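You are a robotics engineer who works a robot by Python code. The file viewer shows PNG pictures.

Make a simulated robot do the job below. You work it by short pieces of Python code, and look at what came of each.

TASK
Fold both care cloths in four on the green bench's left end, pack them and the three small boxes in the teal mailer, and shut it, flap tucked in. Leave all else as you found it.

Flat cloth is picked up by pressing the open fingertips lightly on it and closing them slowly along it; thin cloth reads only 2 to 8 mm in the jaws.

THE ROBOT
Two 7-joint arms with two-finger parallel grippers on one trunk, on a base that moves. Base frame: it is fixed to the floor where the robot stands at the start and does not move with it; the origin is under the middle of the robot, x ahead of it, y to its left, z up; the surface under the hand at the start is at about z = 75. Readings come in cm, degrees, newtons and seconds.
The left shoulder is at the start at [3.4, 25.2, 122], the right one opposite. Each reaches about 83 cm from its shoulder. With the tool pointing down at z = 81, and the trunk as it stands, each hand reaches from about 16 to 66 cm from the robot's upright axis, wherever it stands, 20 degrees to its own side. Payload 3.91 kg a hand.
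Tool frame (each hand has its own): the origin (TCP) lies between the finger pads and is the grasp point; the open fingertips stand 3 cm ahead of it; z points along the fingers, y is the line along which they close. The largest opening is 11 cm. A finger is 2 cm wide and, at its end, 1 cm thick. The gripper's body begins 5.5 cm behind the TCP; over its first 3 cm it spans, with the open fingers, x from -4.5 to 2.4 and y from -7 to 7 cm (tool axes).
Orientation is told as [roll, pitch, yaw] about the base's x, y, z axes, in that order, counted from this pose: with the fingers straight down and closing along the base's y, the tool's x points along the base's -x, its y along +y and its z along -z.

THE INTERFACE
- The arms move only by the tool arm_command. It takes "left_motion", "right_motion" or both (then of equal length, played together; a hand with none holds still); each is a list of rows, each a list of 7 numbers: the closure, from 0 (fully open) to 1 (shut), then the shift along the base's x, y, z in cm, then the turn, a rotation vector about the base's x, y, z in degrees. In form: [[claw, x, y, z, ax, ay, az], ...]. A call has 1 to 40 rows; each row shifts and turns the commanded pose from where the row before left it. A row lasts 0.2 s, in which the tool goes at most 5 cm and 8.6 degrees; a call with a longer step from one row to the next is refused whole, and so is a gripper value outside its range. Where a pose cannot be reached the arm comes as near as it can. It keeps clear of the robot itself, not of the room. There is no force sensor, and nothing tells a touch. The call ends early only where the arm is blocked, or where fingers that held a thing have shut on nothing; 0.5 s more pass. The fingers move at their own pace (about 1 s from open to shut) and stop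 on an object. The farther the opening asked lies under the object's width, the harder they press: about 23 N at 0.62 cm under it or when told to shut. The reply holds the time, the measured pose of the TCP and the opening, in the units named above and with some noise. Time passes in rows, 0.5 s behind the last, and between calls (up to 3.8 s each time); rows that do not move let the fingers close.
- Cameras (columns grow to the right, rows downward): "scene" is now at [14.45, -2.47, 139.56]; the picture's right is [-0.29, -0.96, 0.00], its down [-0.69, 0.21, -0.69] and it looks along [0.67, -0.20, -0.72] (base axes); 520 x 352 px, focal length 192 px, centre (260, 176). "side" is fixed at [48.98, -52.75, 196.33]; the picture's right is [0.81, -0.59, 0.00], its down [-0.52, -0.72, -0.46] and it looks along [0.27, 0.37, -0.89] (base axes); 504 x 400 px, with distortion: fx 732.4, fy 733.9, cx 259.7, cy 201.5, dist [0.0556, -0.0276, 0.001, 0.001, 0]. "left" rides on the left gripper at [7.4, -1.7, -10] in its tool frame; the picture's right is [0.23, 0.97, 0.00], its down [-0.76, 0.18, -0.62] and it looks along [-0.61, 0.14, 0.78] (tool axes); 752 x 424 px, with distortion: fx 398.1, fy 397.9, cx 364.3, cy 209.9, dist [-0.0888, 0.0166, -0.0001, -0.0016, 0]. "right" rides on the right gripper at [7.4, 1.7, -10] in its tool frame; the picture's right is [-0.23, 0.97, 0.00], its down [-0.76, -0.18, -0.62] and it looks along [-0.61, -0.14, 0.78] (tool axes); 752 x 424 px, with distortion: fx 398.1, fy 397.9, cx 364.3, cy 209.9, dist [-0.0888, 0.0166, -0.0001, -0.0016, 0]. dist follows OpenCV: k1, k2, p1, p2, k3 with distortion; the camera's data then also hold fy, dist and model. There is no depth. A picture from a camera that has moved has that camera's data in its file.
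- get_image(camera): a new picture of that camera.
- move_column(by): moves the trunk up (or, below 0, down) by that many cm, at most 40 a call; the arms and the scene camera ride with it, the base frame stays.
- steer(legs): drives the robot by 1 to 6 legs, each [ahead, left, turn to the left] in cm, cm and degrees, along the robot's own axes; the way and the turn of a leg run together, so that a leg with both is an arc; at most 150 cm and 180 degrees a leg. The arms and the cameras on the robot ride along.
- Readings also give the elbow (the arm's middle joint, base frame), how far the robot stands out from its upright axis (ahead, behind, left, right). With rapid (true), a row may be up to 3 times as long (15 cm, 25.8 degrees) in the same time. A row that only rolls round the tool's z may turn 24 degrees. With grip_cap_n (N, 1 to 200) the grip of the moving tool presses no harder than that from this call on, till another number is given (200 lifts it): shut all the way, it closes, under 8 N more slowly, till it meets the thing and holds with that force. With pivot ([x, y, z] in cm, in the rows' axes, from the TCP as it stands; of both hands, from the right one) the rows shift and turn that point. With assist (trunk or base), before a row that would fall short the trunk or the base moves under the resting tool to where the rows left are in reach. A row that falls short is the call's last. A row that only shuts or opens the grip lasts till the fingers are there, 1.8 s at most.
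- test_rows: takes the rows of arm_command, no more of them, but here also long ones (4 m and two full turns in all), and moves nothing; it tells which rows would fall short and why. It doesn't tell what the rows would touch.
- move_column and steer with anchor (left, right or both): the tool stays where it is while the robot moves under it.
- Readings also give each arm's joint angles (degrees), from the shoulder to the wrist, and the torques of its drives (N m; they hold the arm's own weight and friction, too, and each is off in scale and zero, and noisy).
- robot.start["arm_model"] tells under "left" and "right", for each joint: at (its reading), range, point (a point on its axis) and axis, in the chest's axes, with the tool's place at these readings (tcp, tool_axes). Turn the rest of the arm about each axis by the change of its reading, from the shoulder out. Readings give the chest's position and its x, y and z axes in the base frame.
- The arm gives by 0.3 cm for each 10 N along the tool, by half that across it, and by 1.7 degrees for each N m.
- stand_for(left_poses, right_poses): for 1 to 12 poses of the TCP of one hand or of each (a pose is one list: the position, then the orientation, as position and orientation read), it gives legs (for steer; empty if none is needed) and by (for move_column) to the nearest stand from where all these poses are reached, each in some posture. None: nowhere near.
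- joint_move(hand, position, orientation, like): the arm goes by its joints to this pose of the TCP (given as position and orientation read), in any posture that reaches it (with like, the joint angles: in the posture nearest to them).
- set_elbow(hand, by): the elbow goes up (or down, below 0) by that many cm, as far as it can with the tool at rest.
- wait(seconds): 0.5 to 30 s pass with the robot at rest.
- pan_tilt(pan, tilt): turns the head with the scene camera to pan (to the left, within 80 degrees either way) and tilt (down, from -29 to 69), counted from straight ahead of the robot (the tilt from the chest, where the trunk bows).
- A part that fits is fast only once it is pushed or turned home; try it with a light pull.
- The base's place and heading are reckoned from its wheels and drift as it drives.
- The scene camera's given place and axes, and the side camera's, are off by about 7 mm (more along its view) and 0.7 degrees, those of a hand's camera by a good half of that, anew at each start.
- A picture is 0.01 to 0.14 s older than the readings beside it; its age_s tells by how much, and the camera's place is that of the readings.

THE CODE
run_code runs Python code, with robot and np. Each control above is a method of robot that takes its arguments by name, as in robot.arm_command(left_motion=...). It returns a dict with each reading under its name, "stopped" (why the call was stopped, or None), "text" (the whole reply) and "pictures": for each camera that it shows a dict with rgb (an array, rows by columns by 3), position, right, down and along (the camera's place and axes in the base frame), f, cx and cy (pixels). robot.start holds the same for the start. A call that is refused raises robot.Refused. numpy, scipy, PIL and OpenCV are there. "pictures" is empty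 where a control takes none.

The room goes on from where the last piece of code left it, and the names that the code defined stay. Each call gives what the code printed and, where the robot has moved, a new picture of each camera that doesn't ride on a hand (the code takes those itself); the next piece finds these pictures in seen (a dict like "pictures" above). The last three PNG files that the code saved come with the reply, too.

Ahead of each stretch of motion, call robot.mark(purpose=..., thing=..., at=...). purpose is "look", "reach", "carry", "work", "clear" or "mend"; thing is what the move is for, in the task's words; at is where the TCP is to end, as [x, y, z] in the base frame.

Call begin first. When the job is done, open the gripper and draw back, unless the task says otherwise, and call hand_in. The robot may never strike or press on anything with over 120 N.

Request:
begin()

```text
The code runs in /workdir/runs/start0.
time_s: 0.0
left_position: [45.96, 15.48, 86.0]
left_orientation: [0.2, 0.4, -0.2]
left_finger_gap: 11.0
left_joint angles: [46.5, 14.4, -33.1, 97.0, 29.9, -114.2, 37.1]
left_joint torques: [15.25, 0.44, 5.48, 4.11, -0.07, 0.15, -0.29]
left_elbow: [22.01, 31.9, 95.01]
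right_position: [43.34, -24.33, 92.01]
right_orientation: [0.1, -0.5, -0.1]
right_finger_gap: 11.0
right_joint angles: [64.7, 46.1, -56.1, 111.0, 64.1, -100.1, 54.1]
right_joint torques: [15.68, 4.16, 7.81, 2.74, -0.1, -0.29, -0.12]
right_elbow: [23.09, -47.4, 106.72]
trunk travel left (down, up): [-47.4, 4.0]
robot x, y, heading: [-0.47, -0.14, 0.1]
stands out: [52.0, 28.0, 39.0, 55.0]
chest position: [1.51, 0.0, 122.55]
chest axes: [[0.9593, 0.0, -0.2823], [0.0, 1.0, 0.0], [0.2823, 0.0, 0.9593]]
head pan, tilt: [-16.7, 46.0]
at 0 s; pictures: scene, side
```

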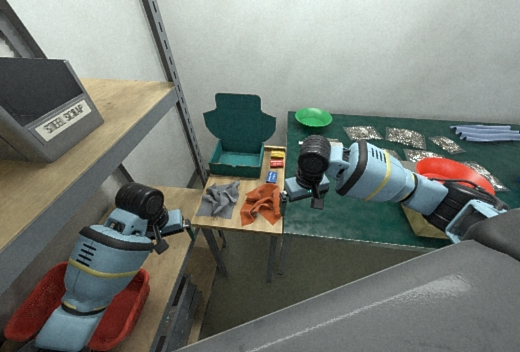

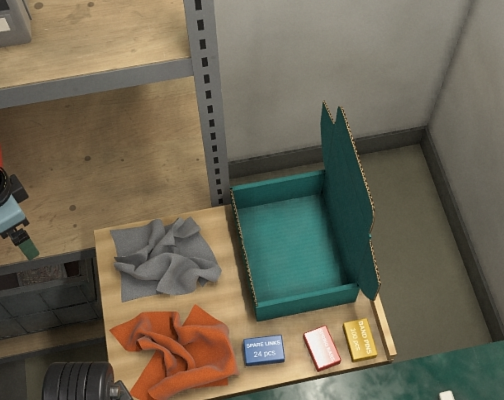

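```python
import numpy as np, cv2, json
from PIL import Image
S=robot.start
print([k for k in S.keys()])
for c,p in S['pictures'].items():
    print(c,{k:(v if k!='rgb' else v.shape) for k,v in p.items()})
print(json.dumps(S['arm_model'],default=str)[:3000])
def save(img,name,scale=2,crop=None):
    a=np.array(img)
    if crop is not None: a=a[crop[1]:crop[3],crop[0]:crop[2]]
    Image.fromarray(a).resize((int(a.shape[1]*scale),int(a.shape[0]*scale)),Image.LANCZOS).save(name)
save(S['pictures']['scene']['rgb'],'scene.png',3)
save(S['pictures']['side']['rgb'],'side.png',3)
```

```text
['stopped', 'text', 'time_s', 'left_position', 'left_orientation', 'left_finger_gap', 'left_joint angles', 'left_joint torques', 'left_elbow', 'right_position', 'right_orientation', 'right_finger_gap', 'right_joint angles', 'right_joint torques', 'right_elbow', 'trunk travel left (down, up)', 'robot x, y, heading', 'stands out', 'chest position', 'chest axes', 'head pan, tilt', 'pictures', 'arm_model']
scene {'position': array([ 14.45,  -2.47, 139.56]), 'right': array([-0.2873, -0.9578,  0.    ]), 'down': array([-0.6891,  0.2067, -0.6945]), 'along': array([ 0.6652, -0.1995, -0.7195]), 'f': 191.6, 'cx': 260.0, 'cy': 176.0, 'age_s': 0.09, 'rgb': (352, 520, 3)}
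right {'position': array([ 35.97, -22.66, 101.96]), 'right': array([0.2292, 0.9734, 0.0033]), 'down': array([ 0.7557, -0.1801,  0.6297]), 'along': array([ 0.6136, -0.1419, -0.7769]), 'f': 398.1, 'cx': 364.3, 'cy': 209.9, 'fy': 397.9, 'dist': array([-0.0888,  0.0166, -0.0001, -0.0016,  0.    ]), 'model': 'radial', 'age_s': 0.072, 'rgb': (424, 752, 3)}
left {'position': array([38.73, 13.71, 96.07]), 'right': array([-0.2227,  0.9748,  0.0042]), 'down': array([0.7664, 0.1724, 0.6188]), 'along': array([ 0.6025,  0.1411, -0.7856]), 'f': 398.1, 'cx': 364.3, 'cy': 209.9, 'fy': 397.9, 'dist': array([-0.0888,  0.0166, -0.0001, -0.0016,  0.    ]), 'model': 'radial', 'age_s': 0.089, 'rgb': (424, 752, 3)}
side {'position': array([ 48.98, -52.75, 196.33]), 'right': array([ 0.8071, -0.5904,  0.    ]), 'down': array([-0.5231, -0.7151, -0.4637]), 'along': array([ 0.2737,  0.3743, -0.886 ]), 'f': 732.4, 'cx': 259.7, 'cy': 201.5, 'fy': 733.9, 'dist': array([ 0.0556, -0.0276,  0.001 ,  0.001 ,  0.    ]), 'model': 'radial', 'age_s': 0.083, 'rgb': (400, 504, 3)}
{"left": {"at": [46.55, 14.43, -33.12, 97.0, 29.85, -114.21, 37.15], "range": [[-66.0, 170.0], [-23.0, 147.0], [-147.0, 147.0], [2.0, 144.0], [-164.0, 164.0], [-115.0, 115.0], [-172.0, 172.0]], "point": [[2.0, 18.2, 0.0], [2.0, 25.2, 0.0], [9.02, 27.69, -6.65], [27.42, 31.91, -20.62], [35.5, 26.99, -16.6], [47.71, 15.39, -4.24], [49.22, 15.41, -9.53]], "axis": [[0.0, -1.0, 0.0], [0.6878, 0.0, 0.7259], [-0.703, -0.2492, 0.6661], [-0.2243, -0.8111, -0.5402], [-0.5841, 0.5556, -0.5917], [-0.5829, -0.7944, -0.1706], [-0.2756, -0.0043, 0.9613]], "slides": [false, false, false, false, false, false, false], "tcp": [52.94, 15.47, -22.51], "tool_axes": [[-0.9613, 0.0043, -0.2756], [0.003, 1.0, 0.0053], [0.2756, 0.0043, -0.9613]]}, "right": {"at":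 [64.7, 46.05, -56.14, 110.97, 64.12, -100.11, 54.09], "range": [[-66.0, 170.0], [-23.0, 147.0], [-147.0, 147.0], [2.0, 144.0], [-164.0, 164.0], [-115.0, 115.0], [-172.0, 172.0]], "point": [[2.0, -18.2, 0.0], [2.0, -25.2, 0.0], [8.26, -32.39, -2.96], [25.22, -47.43, -9.13], [32.75, -41.01, -6.37], [43.25, -24.38, 0.69], [44.84, -24.37, -4.58]], "axis": [[0.0, -1.0, 0.0], [-0.4274, 0.0, -0.904], [0.6274, -0.72, -0.2966], [-0.0077, -0.3867, 0.9222], [0.5025, 0.7958, 0.3379], [0.7744, -0.5881, 0.2333], [0.2902, 0.0025, -0.957]], "slides": [false, false, false, false, false, false, false], "tcp": [48.76, -24.34, -17.49], "tool_axes": [[-0.957, 0.0019, -0.2902], [0.0011, 1.0, 0.003], [0.2902, 0.0025, -0.957]]}}
at 0 s; pictures: scene.png, side.png
```

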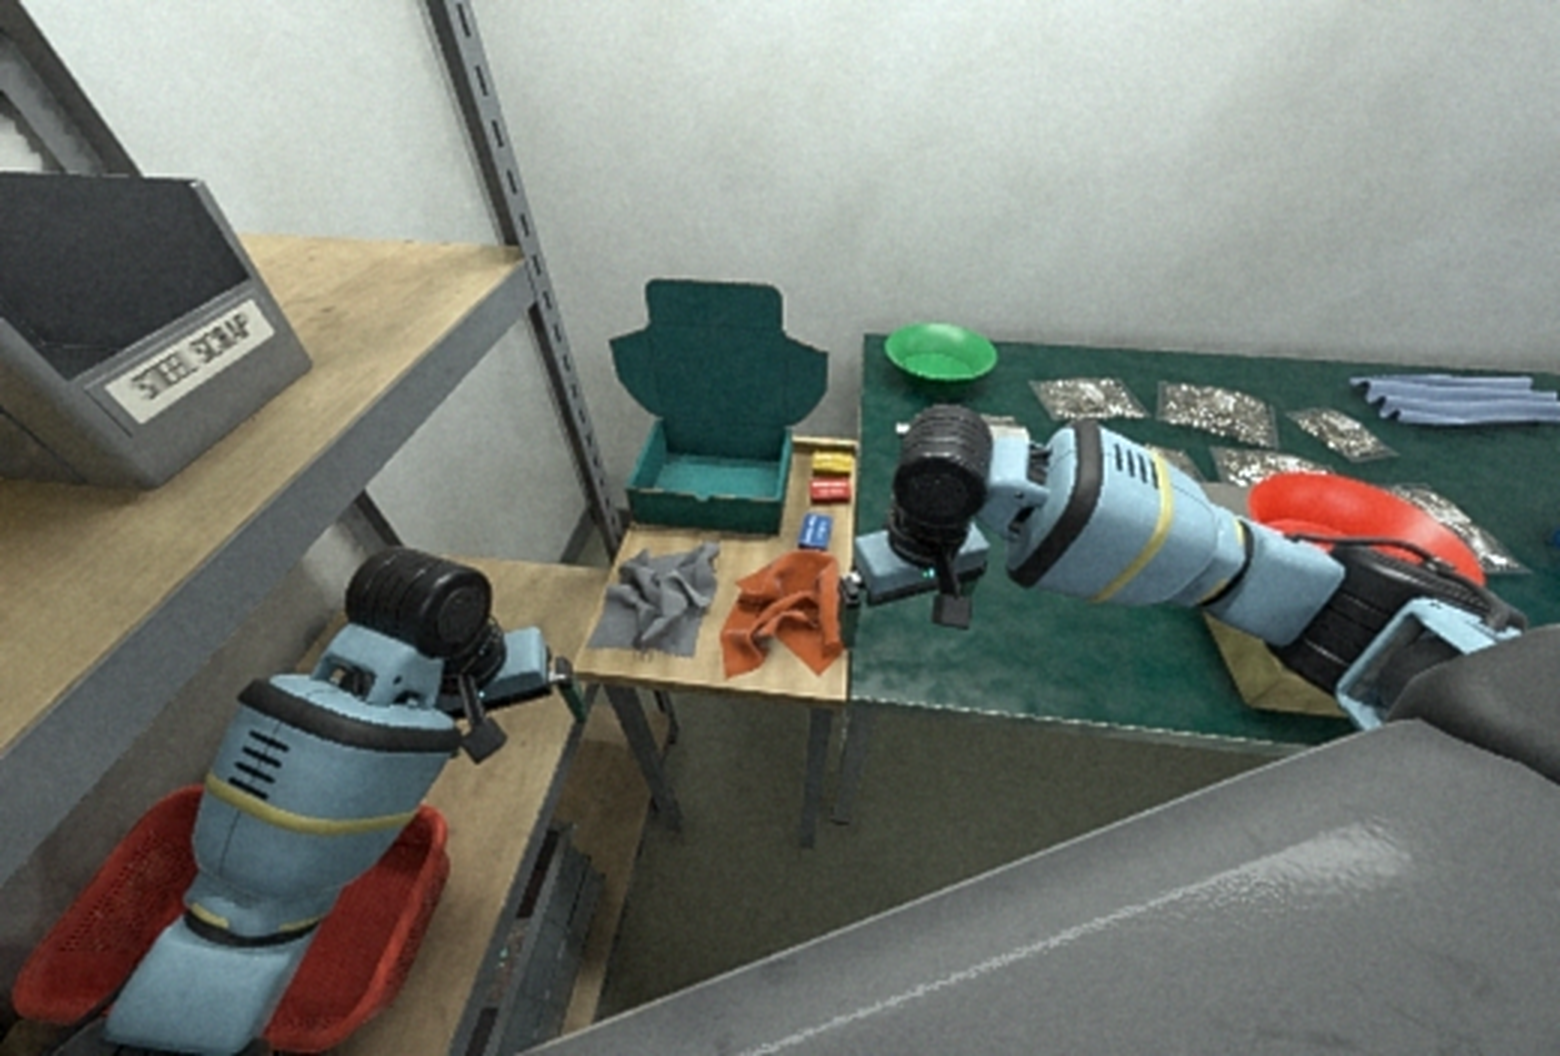

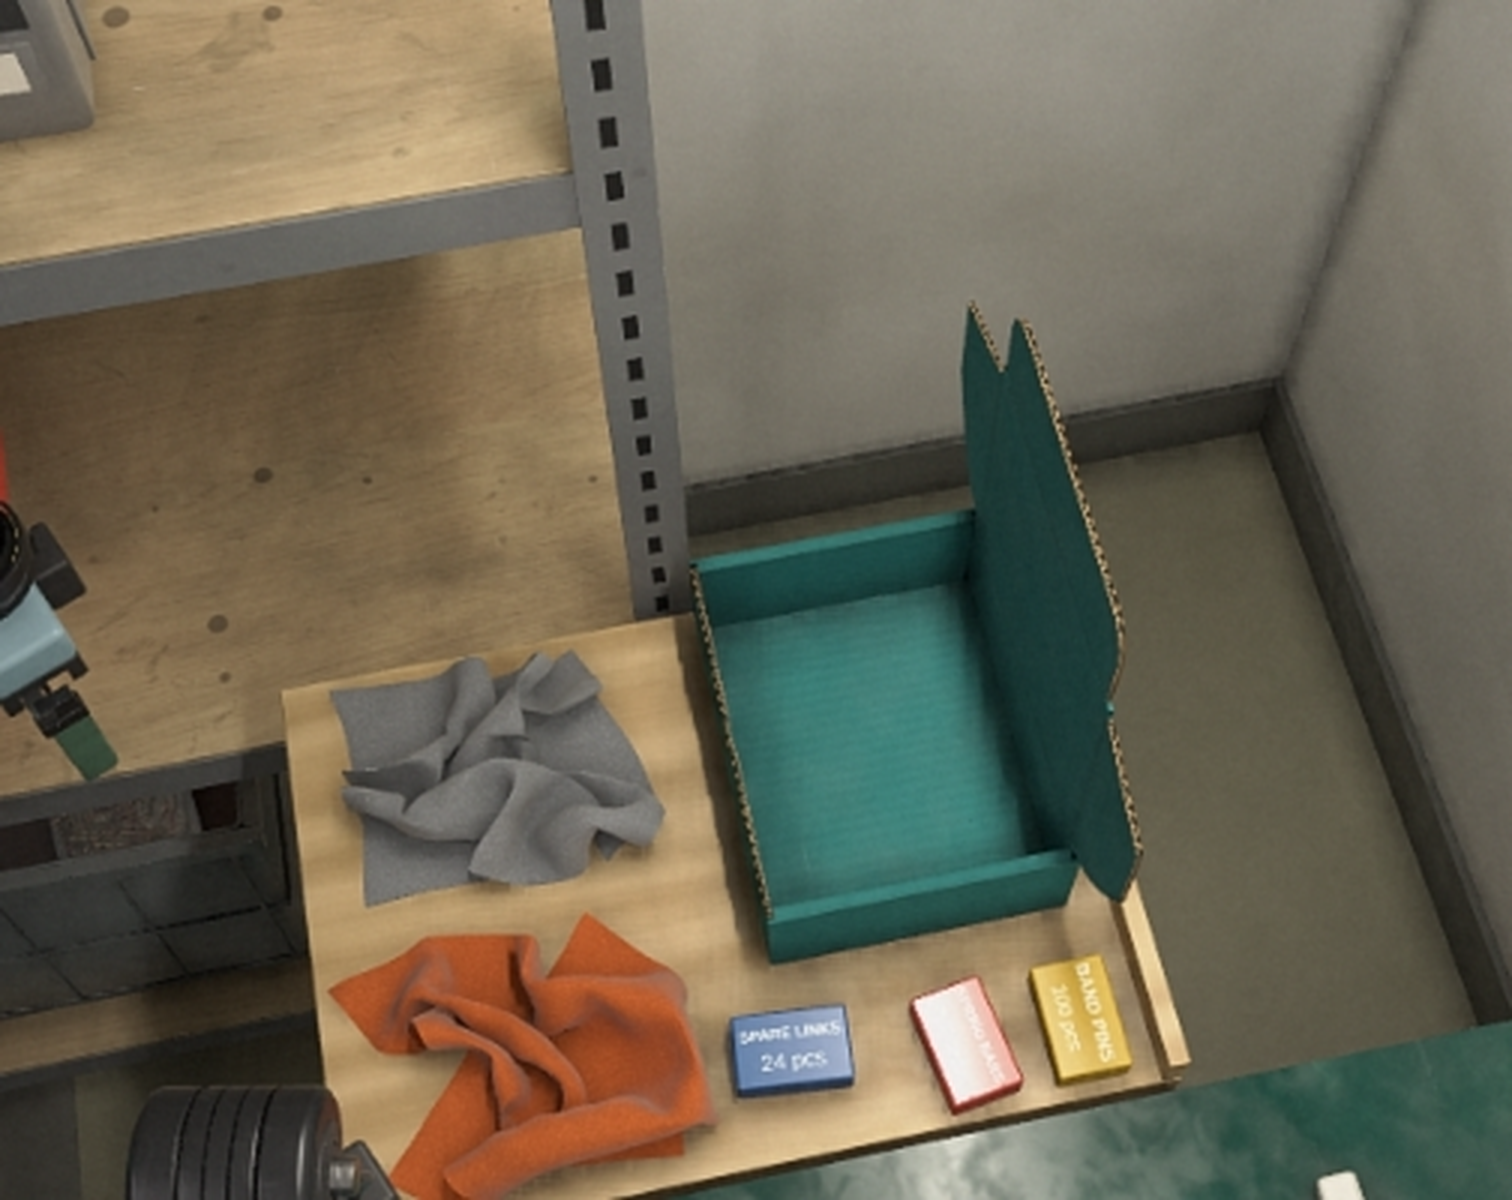

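```python
save(S['pictures']['left']['rgb'],'left.png',2)
save(S['pictures']['right']['rgb'],'right.png',2)
save(S['pictures']['scene']['rgb'],'scene.png',5,(240,90,520,270))
print(S['text'])
```

```text
time_s: 0.0
left_position: [45.96, 15.48, 86.0]
left_orientation: [0.2, 0.4, -0.2]
left_finger_gap: 11.0
left_joint angles: [46.5, 14.4, -33.1, 97.0, 29.9, -114.2, 37.1]
left_joint torques: [15.25, 0.44, 5.48, 4.11, -0.07, 0.15, -0.29]
left_elbow: [22.01, 31.9, 95.01]
right_position: [43.34, -24.33, 92.01]
right_orientation: [0.1, -0.5, -0.1]
right_finger_gap: 11.0
right_joint angles: [64.7, 46.1, -56.1, 111.0, 64.1, -100.1, 54.1]
right_joint torques: [15.68, 4.16, 7.81, 2.74, -0.1, -0.29, -0.12]
right_elbow: [23.09, -47.4, 106.72]
trunk travel left (down, up): [-47.4, 4.0]
robot x, y, heading: [-0.47, -0.14, 0.1]
stands out: [52.0, 28.0, 39.0, 55.0]
chest position: [1.51, 0.0, 122.55]
chest axes: [[0.9593, 0.0, -0.2823], [0.0, 1.0, 0.0], [0.2823, 0.0, 0.9593]]
head pan, tilt: [-16.7, 46.0]
at 0 s; pictures: left.png, right.png, scene.png
```

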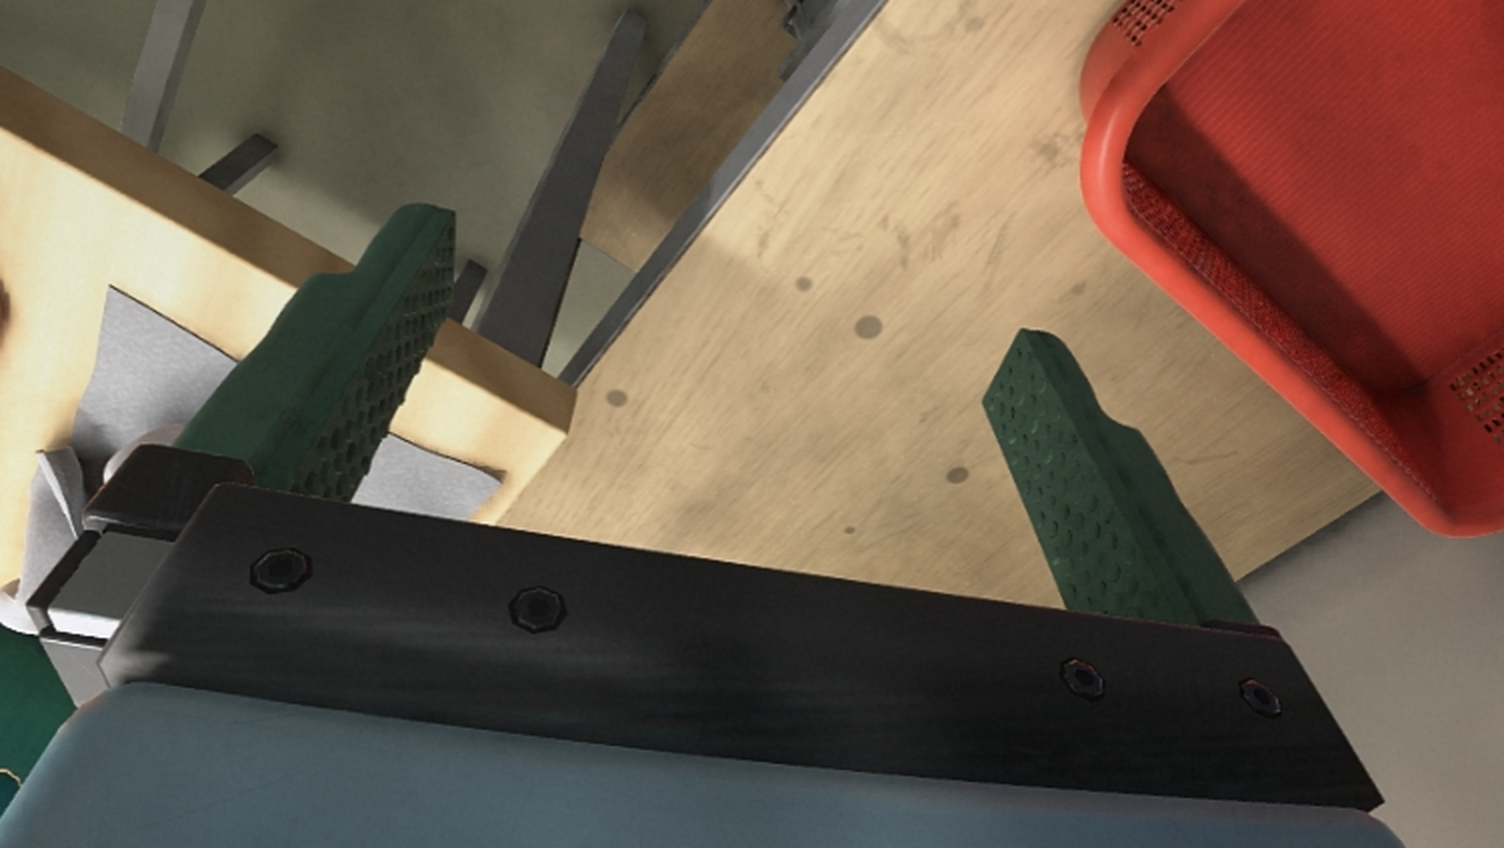

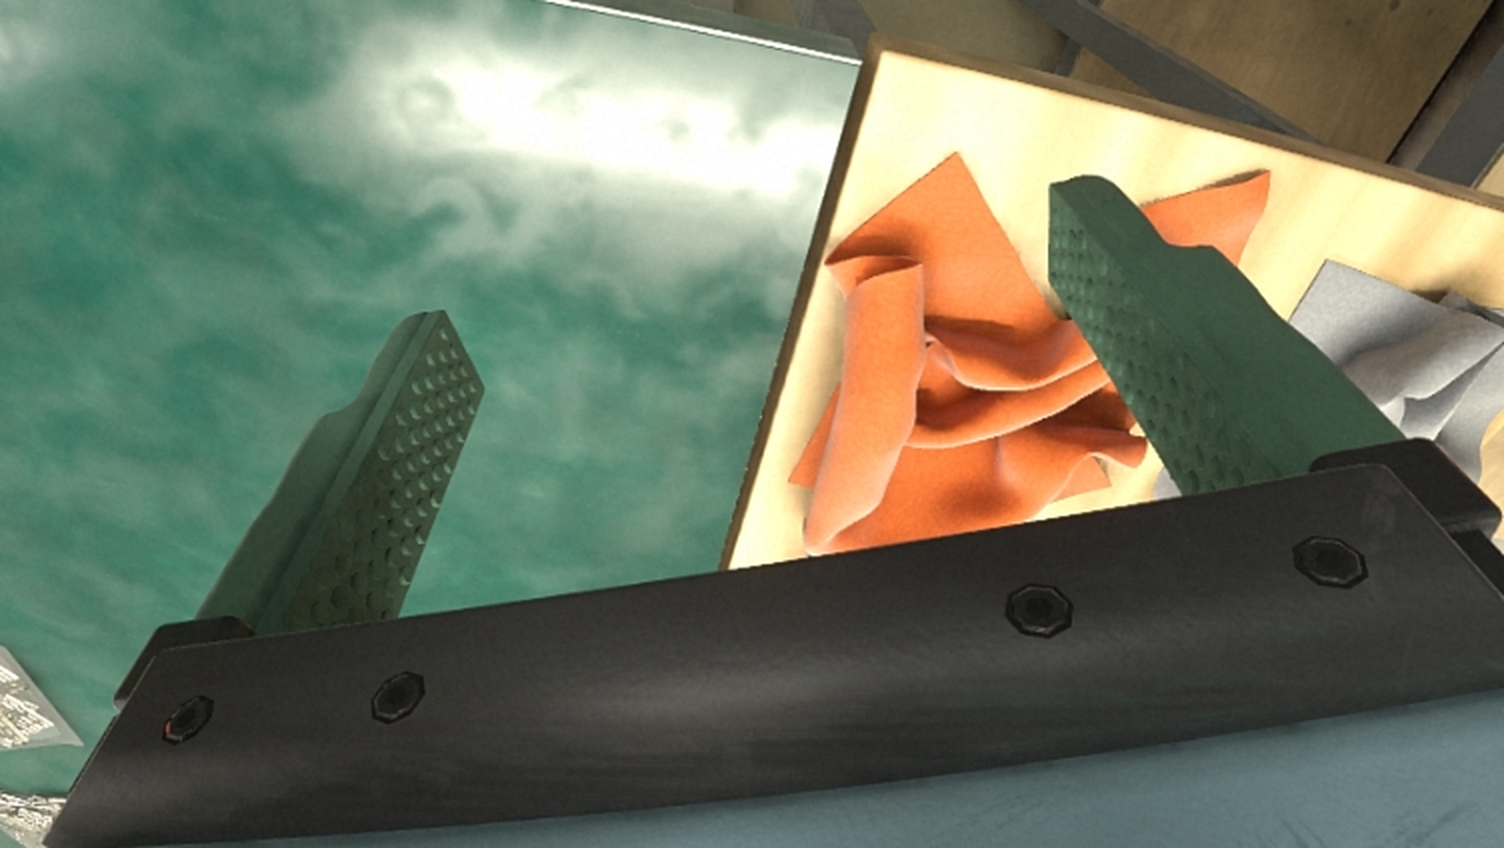

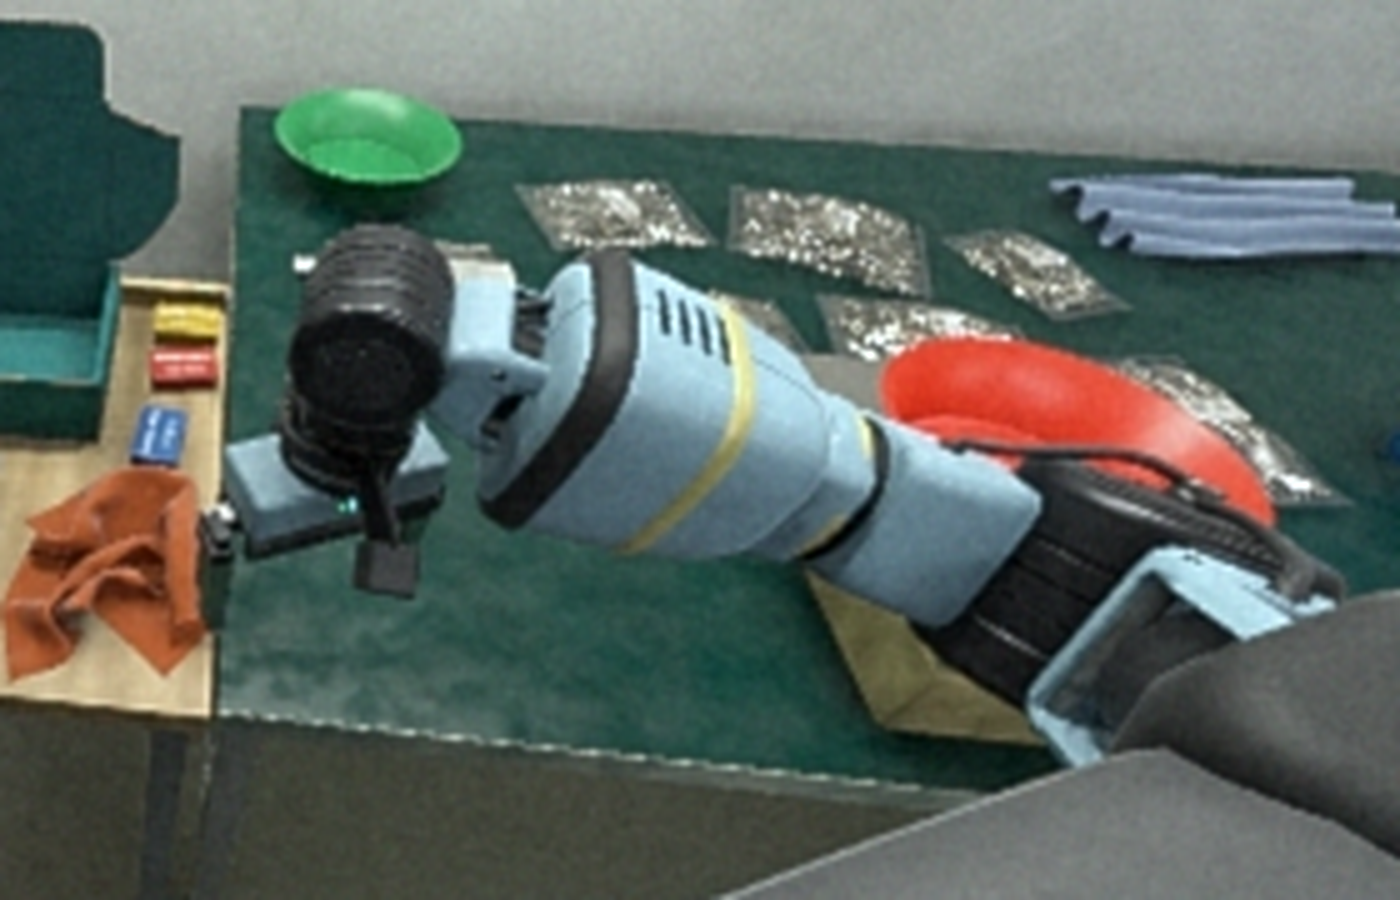

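```python
from scipy.spatial.transform import Rotation as Rot
from scipy.optimize import least_squares
np.set_printoptions(precision=2,suppress=True,linewidth=160)
def KD(p):
    K=np.array([[p['f'],0,p['cx']],[0,p.get('fy',p['f']),p['cy']],[0,0,1.]])
    D=np.array(p.get('dist',np.zeros(5)),float)
    return K,D
def Rcam(p): return np.array([p['right'],p['down'],p['along']],float)
def ray(p,u,v):
    K,D=KD(p)
    n=cv2.undistortPoints(np.array([[[u,v]]],float),K,D)[0,0]
    d=Rcam(p).T@np.array([n[0],n[1],1.]); return np.array(p['position'],float),d/np.linalg.norm(d)
def onz(p,u,v,z):
    o,d=ray(p,u,v); return o+d*(z-o[2])/d[2]
def proj(p,X):
    X=np.atleast_2d(np.array(X,float)); K,D=KD(p)
    c=(X-np.array(p['position']))@Rcam(p).T
    x=c[:,0]/c[:,2];y=c[:,1]/c[:,2]; r2=x*x+y*y
    k=1+D[0]*r2+D[1]*r2**2+D[4]*r2**3
    xd=x*k+2*D[2]*x*y+D[3]*(r2+2*x*x); yd=y*k+D[2]*(r2+2*y*y)+2*D[3]*x*y
    out=np.stack([K[0,0]*xd+K[0,2],K[1,1]*yd+K[1,2]],1)
    out[(c[:,2]<=0.1)|(r2>3.0)]=-1e4
    return out
def tri(obs):
    A=np.zeros((3,3));b=np.zeros(3);rs=[]
    for p,u,v in obs:
        o,d=ray(p,u,v);M=np.eye(3)-np.outer(d,d);A+=M;b+=M@o;rs.append((o,M))
    X=np.linalg.solve(A,b); return X,[round(float(np.linalg.norm(M@(X-o))),2) for o,M in rs]
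def ortho(p,z,xr,yr,s=12,grid=5,name=None):
    xs=np.arange(xr[1],xr[0],-1/s); ys=np.arange(yr[1],yr[0],-1/s)
    Xg,Yg=np.meshgrid(xs,ys,indexing='ij')
    uv=proj(p,np.stack([Xg.ravel(),Yg.ravel(),np.full(Xg.size,z)],1)).astype(np.float32)
    im=cv2.remap(np.array(p['rgb']),uv[:,0].reshape(Xg.shape),uv[:,1].reshape(Xg.shape),cv2.INTER_CUBIC)
    im=np.ascontiguousarray(im)
    if grid:
        ov=im.copy()
        for x in np.arange(np.ceil(xr[0]/grid)*grid,xr[1],grid):
            r=int(round((xr[1]-x)*s)); cv2.line(ov,(0,r),(im.shape[1],r),(255,255,255),1); cv2.putText(im,'%g'%x,(2,r-2),0,0.45,(255,255,0),1); cv2.putText(ov,'%g'%x,(2,r-2),0,0.45,(255,255,0),1)
        for y in np.arange(np.ceil(yr[0]/grid)*grid,yr[1],grid):
            c=int(round((yr[1]-y)*s)); cv2.line(ov,(c,0),(c,im.shape[0]),(255,255,255),1); cv2.putText(im,'%g'%y,(c+2,12),0,0.45,(255,255,0),1); cv2.putText(ov,'%g'%y,(c+2,12),0,0.45,(255,255,0),1)
        im=cv2.addWeighted(im,0.72,ov,0.28,0)
    if name: Image.fromarray(im).save(name)
    return im
P0=S['pictures']; sc,sd,lc,rc=P0['scene'],P0['side'],P0['left'],P0['right']
print('table near-left',tri([(sc,577/3,673/3),(sd,283/3,692/3),(lc,567/2,433/2)]))
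print('table near-right',tri([(sc,848/3,698/3),(rc,880/2,52/2)]))
print('orange corner A',tri([(sc,726/3,678/3),(sd,329/3,991/3),(rc,1270/2,171/2)]))
print('orange corner B',tri([(sc,821/3,677/3),(rc,958/2,152/2)]))
print('grey corner',tri([(sc,694/3,655/3),(sd,366/3,906/3),(rc,1326/2,261/2),(lc,110/2,286/2)]))
print('grey corner2',tri([(sc,588/3,649/3),(sd,331/3,690/3),(lc,502/2,482/2)]))
print('box front left top',tri([(sc,626/3,488/3),(sd,694/3,566/3)]))
print('box front right top',tri([(sc,783/3,500/3),(sd,769/3,920/3)]))
print('box front right bot',tri([(sc,779/3,533/3),(sd,773/3,963/3)]))
print('box back right top',tri([(sc,792/3,430/3),(sd,1076/3,853/3)]))
print('box back left top',tri([(sc,658/3,421/3),(sd,975/3,512/3)]))
print('flap top left',tri([(sc,650/3,281/3),(sd,1020/3,320/3)]))
print('ear left',tri([(sc,610/3,340/3),(sd,972/3,302/3)]))
print('ear right',tri([(sc,828/3,353/3),(sd,1140/3,850/3)]))
print('bench near-left',tri([(sc,852/3,700/3),(rc,860/2,64/2)]))
a=ortho(sc,75,(20,115),(-90,35),10,10,'o1.png')
a=ortho(sd,75,(35,115),(-45,35),14,5,'o2.png')
```

```text
table near-left (array([58.53, 12.08, 73.09]), [0.36, 0.41, 0.19])
table near-right (array([ 43.09, -19.51,  77.17]), [0.19, 0.19])
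orange corner A (array([50.84, -6.25, 75.26]), [0.24, 0.38, 0.59])
orange corner B (array([ 46.79, -17.41,  76.86]), [0.13, 0.13])
grey corner (array([55.17, -2.99, 74.63]), [0.59, 0.36, 0.45, 0.78])
grey corner2 (array([60.92, 10.08, 74.  ]), [0.21, 0.33, 0.35])
box front left top (array([81.9 ,  0.93, 82.01]), [0.32, 0.32])
box front right top (array([ 72.15, -20.13,  82.91]), [0.11, 0.11])
box front right bot (array([ 72.55, -19.92,  75.47]), [0.2, 0.2])
box back right top (array([ 88.3 , -26.71,  82.39]), [0.03, 0.03])
box back left top (array([97.66, -6.05, 81.9 ]), [0.25, 0.25])
flap top left (array([ 96.19,  -8.42, 105.84]), [0.29, 0.29])
ear left (array([99.75, -1.28, 96.32]), [0.28, 0.28])
ear right (array([ 86.09, -31.51,  96.65]), [0.21, 0.21])
bench near-left (array([ 43.45, -20.11,  76.03]), [0.02, 0.02])
at 0 s; pictures: o1.png, o2.png
```

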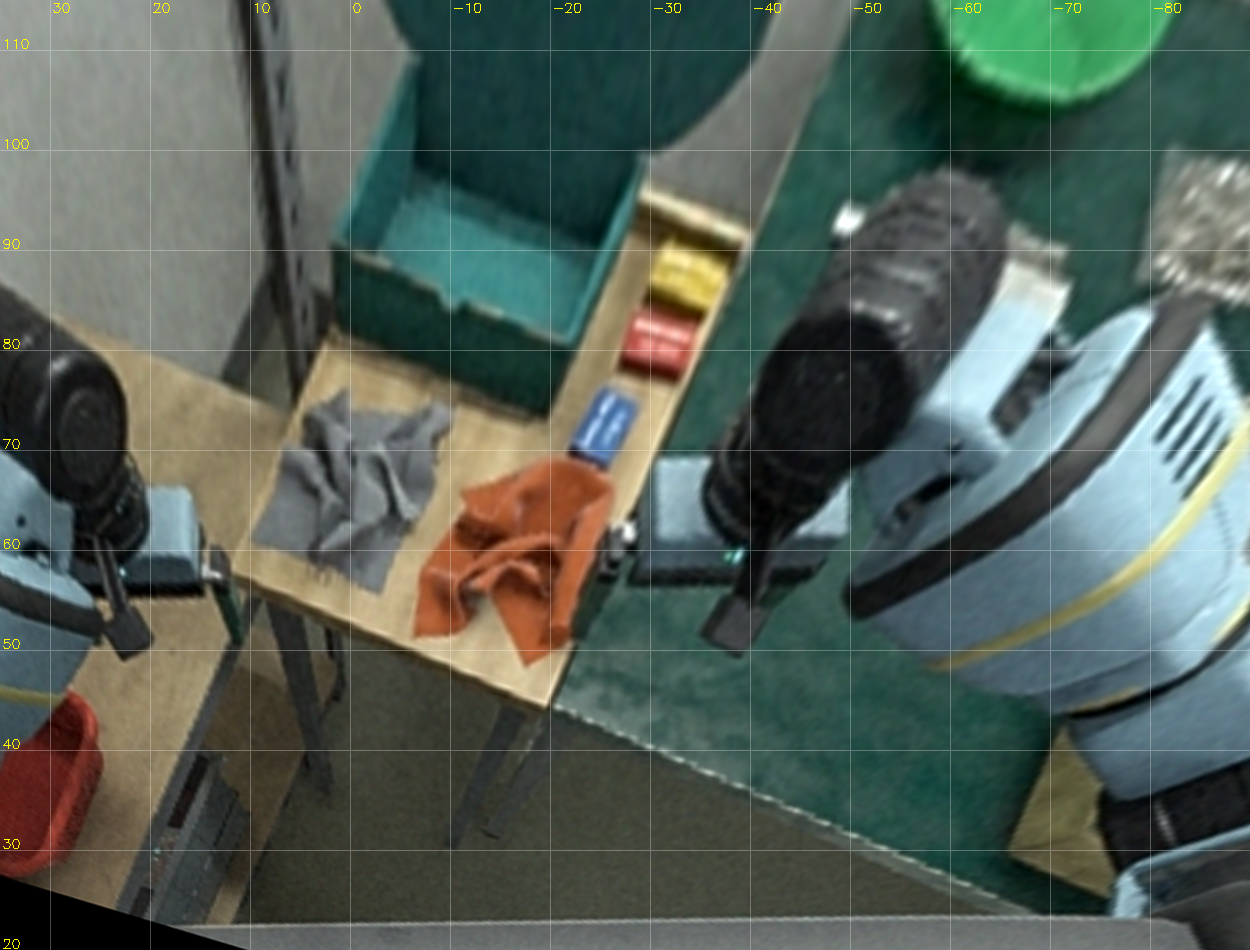

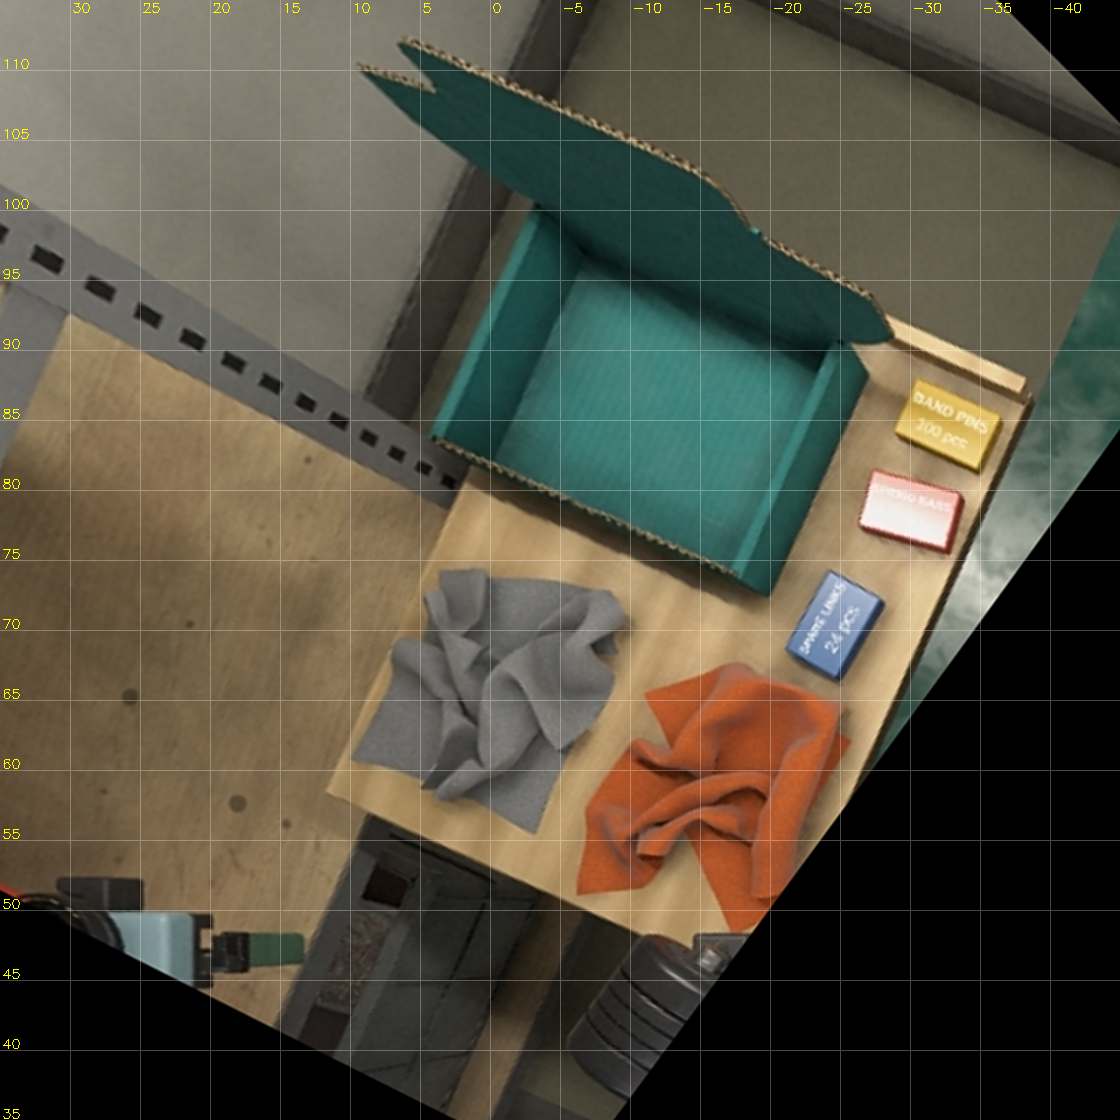

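```python
TH=np.radians(-23.5)
U=np.array([np.cos(TH),np.sin(TH),0]);V=np.array([-np.sin(TH),np.cos(TH),0]);Z=np.array([0,0,1.])
RF=np.stack([U,V,Z],1)  # furniture->base
def toF(X): return np.array(X,float)@RF
def toB(X): return np.array(X,float)@RF.T
def triF(o):
    X,e=tri(o); return toF(X),e
print('upper board far front corner',triF([(sc,523/3,262/3),(sd,577/3,172/3)]))
print('upper beam bottom',triF([(sc,537/3,303/3),(sd,582/3,228/3)]))
print('upright at table level',triF([(sc,612/3,566/3),(sd,640/3,620/3)]))
print('grey bin corner',triF([(sc,313/3,370/3),(sd,93/3,128/3)]))
for n,px in dict(tnl=(283,692),tfr=(1178,1085),tl2=(690,616),tr2=(640,1195)).items(): print(n,toF(onz(sd,px[0]/3,px[1]/3,75)))
for n,px in dict(tnl=(577,673),tnr=(848,698),tfr=(860,445),bnl=(852,700),bfl=(864,335),bn2=(1310,745),yel1=(1203,612),yel2=(1250,706),bowl=(940,385),clip=(900,428),grey=(1210,485)).items(): print(n,toF(onz(sc,px[0]/3,px[1]/3,75)))
for n,px in dict(legR=(807,848),legB=(843,823),legL=(672,830)).items(): print(n,toF(onz(sc,px[0]/3,px[1]/3,0)))
print('L hand',toF(S['left_position']),'L elbow',toF(S['left_elbow']),'R hand',toF(S['right_position']),'R elbow',toF(S['right_elbow']))
def orthoF(p,z,ur,vr,s=12,grid=5,name=None):
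    q=dict(p); q['position']=toF(p['position'])
    for k in('right','down','along'): q[k]=toF(p[k])
    return ortho(q,z,ur,vr,s,grid,name)
a=orthoF(sc,75,(0,130),(-90,70),8,10,'o1.png')
a=orthoF(sd,75,(40,110),(-15,50),16,5,'o2.png')
a=orthoF(rc,75,(40,85),(-35,35),20,5,'o3.png')
```

```text
upper board far front corner (array([ 70.98,  36.4 , 116.04]), [0.32, 0.32])
upper beam bottom (array([ 70.9 ,  36.31, 111.85]), [0.22, 0.22])
upright at table level (array([71.56, 38.02, 67.32]), [0.09, 0.09])
grey bin corner (array([ 49.5 ,  43.91, 115.82]), [0.31, 0.31])
tnl [49.08 33.9  75.  ]
tfr [94.93 -1.16 75.  ]
tl2 [74.31 33.54 75.  ]
tr2 [64.54 -0.55 75.  ]
tnl [47.97 33.19 75.  ]
tnr [48.6  -0.72 75.  ]
tfr [98.61 -1.05 75.  ]
bnl [48.4  -1.21 75.  ]
bfl [139.92  -1.04  75.  ]
bn2 [ 49.03 -53.42  75.  ]
yel1 [ 67.11 -48.47  75.  ]
yel2 [ 53.28 -48.73  75.  ]
bowl [120.55 -16.92  75.  ]
clip [104.67  -8.38  75.  ]
grey [ 94.67 -59.76  75.  ]
legR [51.76  2.01  0.  ]
legB [57.81 -5.62  0.  ]
legL [51.82 32.34  0.  ]
L hand [35.98 32.52 86.  ] L elbow [ 7.46 38.03 95.01] R hand [49.45 -5.03 92.01] R elbow [ 40.08 -34.26 106.72]
at 0 s; pictures: o1.png, o2.png, o3.png
```

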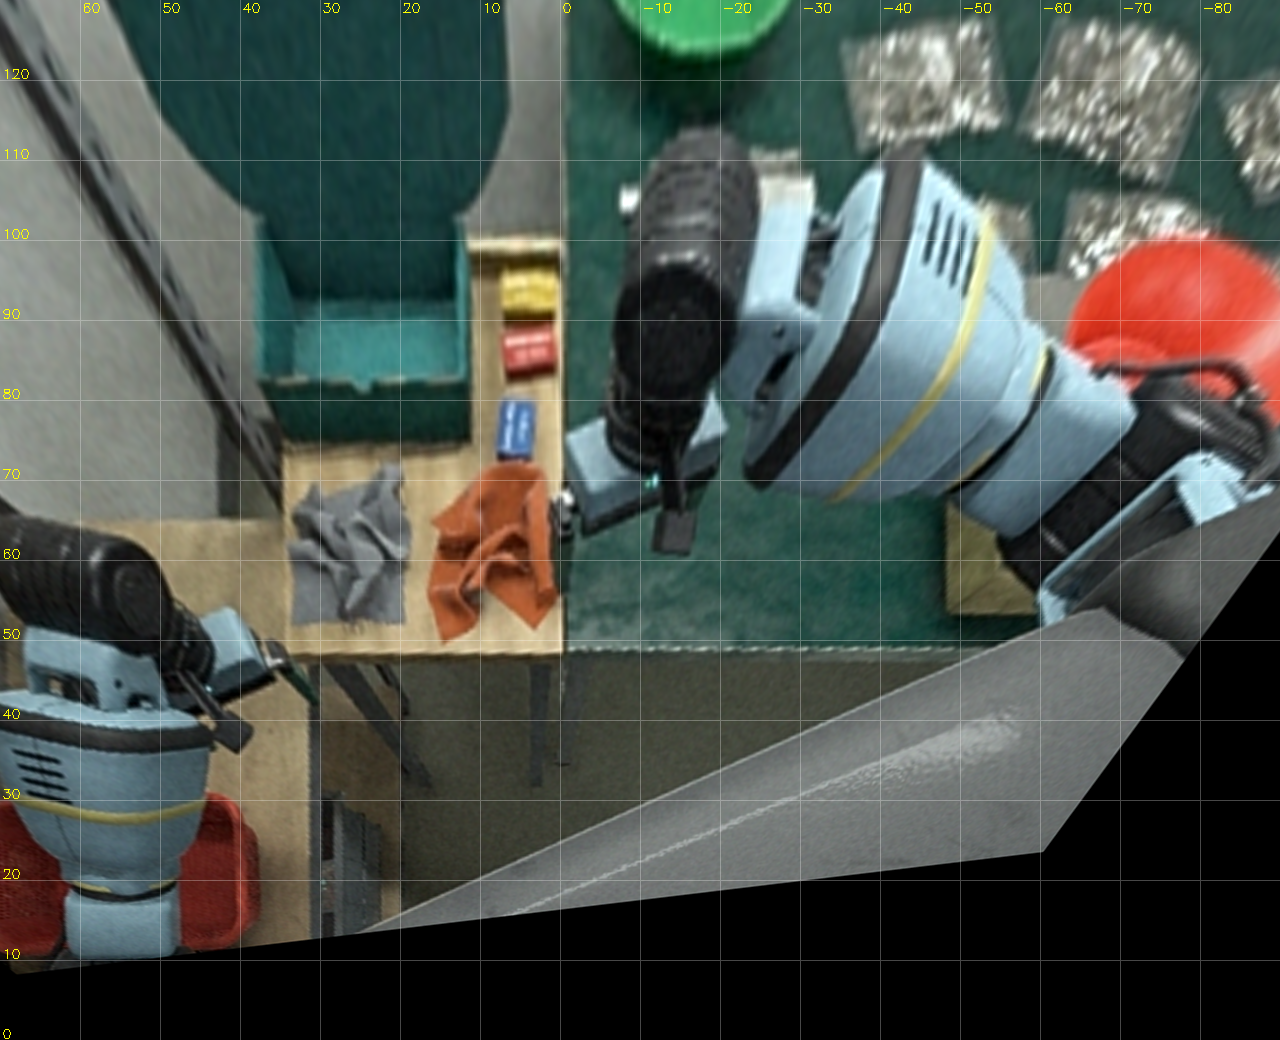

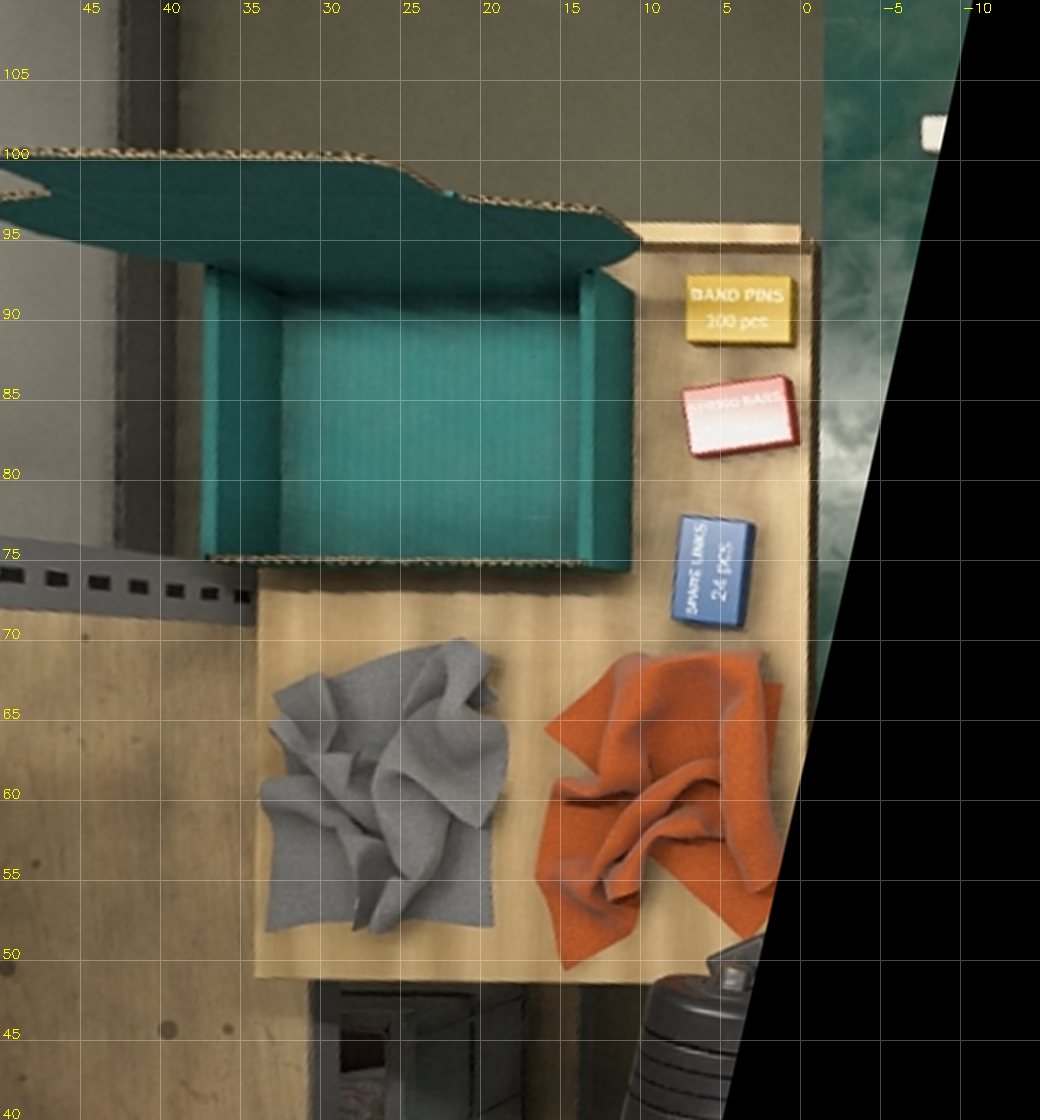

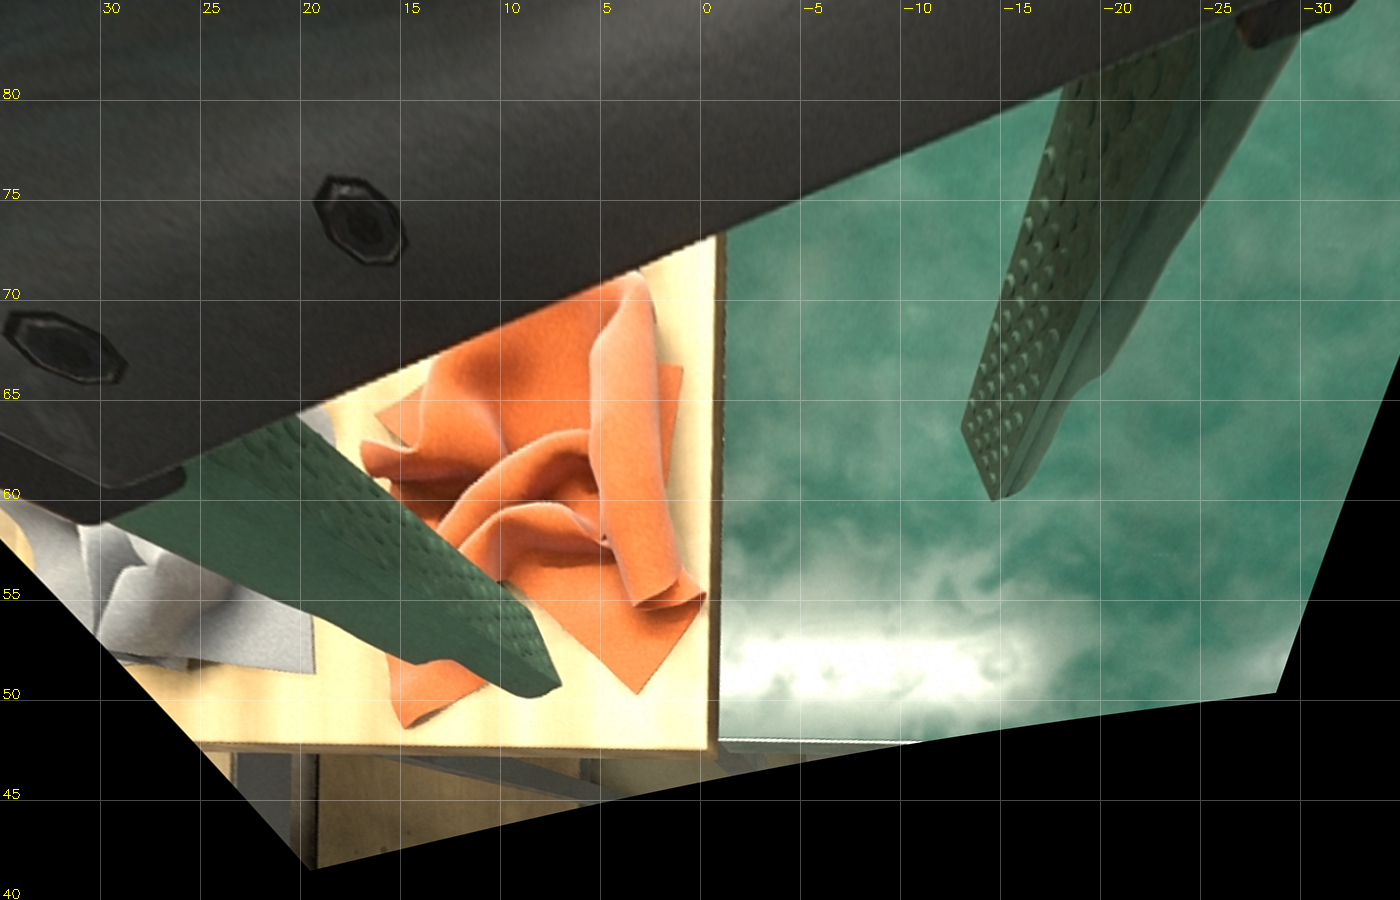

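```python
AM=S['arm_model']
R0=np.array([[-1,0,0],[0,1,0],[0,0,-1.]])  # columns tool axes at zero orientation
def rpy2R(o): return Rot.from_euler('xyz',o,degrees=True).as_matrix()@R0
def R2rpy(R): return Rot.from_matrix(R@R0.T).as_euler('xyz',degrees=True)
def fk(h,q,cp,ca):
    m=AM[h]; R=np.eye(3);t=np.zeros(3);pts=[]
    for i in range(7):
        p=np.array(m['point'][i]);a=np.array(m['axis'][i]);a=a/np.linalg.norm(a)
        pts.append(R@p+t)
        Ri=Rot.from_rotvec(a*np.radians(q[i]-m['at'][i])).as_matrix()
        t=t+R@(p-Ri@p);R=R@Ri
    C=np.array(ca).T
    tcp=R@np.array(m['tcp'])+t; Rt=R@np.array(m['tool_axes']).T
    return C@tcp+cp, C@Rt, np.array(pts)@C.T+cp
for h in('left','right'):
    p,R,pts=fk(h,S[h+'_joint angles'],np.array(S['chest position']),S['chest axes']); print(h,p,R2rpy(R));print(toF(pts))
def pose(F,yaw=0,pitch=0,roll=0):
    R=RF@Rot.from_euler('xyz',[roll,pitch,yaw],degrees=True).as_matrix()@R0
    return list(map(float,np.round(np.r_[toB(F),R2rpy(R)],2)))
for nm,l,r in [('mailer L',[pose([83,22,80])],None),('mailer R',None,[pose([83,22,80])]),('boxes R',None,[pose([90,3,79])]),('lid both',[pose([90,36,93],0,-60)],[pose([90,8,93],0,-60)]),('bench',[pose([55,-10,78]),pose([80,-10,78])],[pose([55,-34,78]),pose([80,-34,78])])]:
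    kw={}
    if l: kw['left_poses']=l
    if r: kw['right_poses']=r
    try: print(nm,robot.stand_for(**kw)['text'])
    except Exception as e: print(nm,'ERR',e)
print(robot.test_rows(right_motion=[[0]+list(toB([83,10,80])-np.array(S['right_position']))+[0,0,0]])['text'])
```

```text
left [45.91 15.43 85.98] [ 0.16  0.47 -0.32]
[[ -4.11  18.06 121.99]
 [ -6.9   24.48 121.99]
 [ -3.45  28.69 113.62]
 [  7.43  38.01  95.01]
 [ 17.54  37.04  96.58]
 [ 36.11  32.47 104.99]
 [ 36.06  32.47  99.49]]
right [ 43.36 -24.38  92.03] [ 0.14 -0.53 -0.15]
[[ 10.4  -15.32 121.99]
 [ 13.19 -21.74 121.99]
 [ 20.8  -26.28 117.38]
 [ 40.12 -34.3  106.69]
 [ 44.9  -25.22 107.21]
 [ 49.34  -5.17 111.03]
 [ 49.38  -5.14 105.53]]
mailer L legs: [[15.0, -15.0, 0.0], [0.0, 0.0, -30.0]]
by: -30.0
mailer R legs: [[15.0, 0.0, 0.0], [0.0, 0.0, 30.0]]
by: -20.0
boxes R legs: [[15.0, 0.0, 0.0], [0.0, 0.0, 30.0]]
by: -20.0
lid both legs: [[15.0, -7.5, 0.0], [0.0, 0.0, -15.0]]
by: -30.0
bench legs: [[15.0, -37.5, 0.0], [0.0, 0.0, -15.0]]
by: -10.0
right hand would fall short: row 1 (row 1: the arm is stretched; short by 15.7 cm and 0.0 degrees; no clear posture reaches the last pose from here; it does with the base 10.0 cm ahead and 0.0 to the left and the trunk moved by -30.0; with assist the robot looks for a place from which the rows are in reach)
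at 0 s; pictures: scene, side
```

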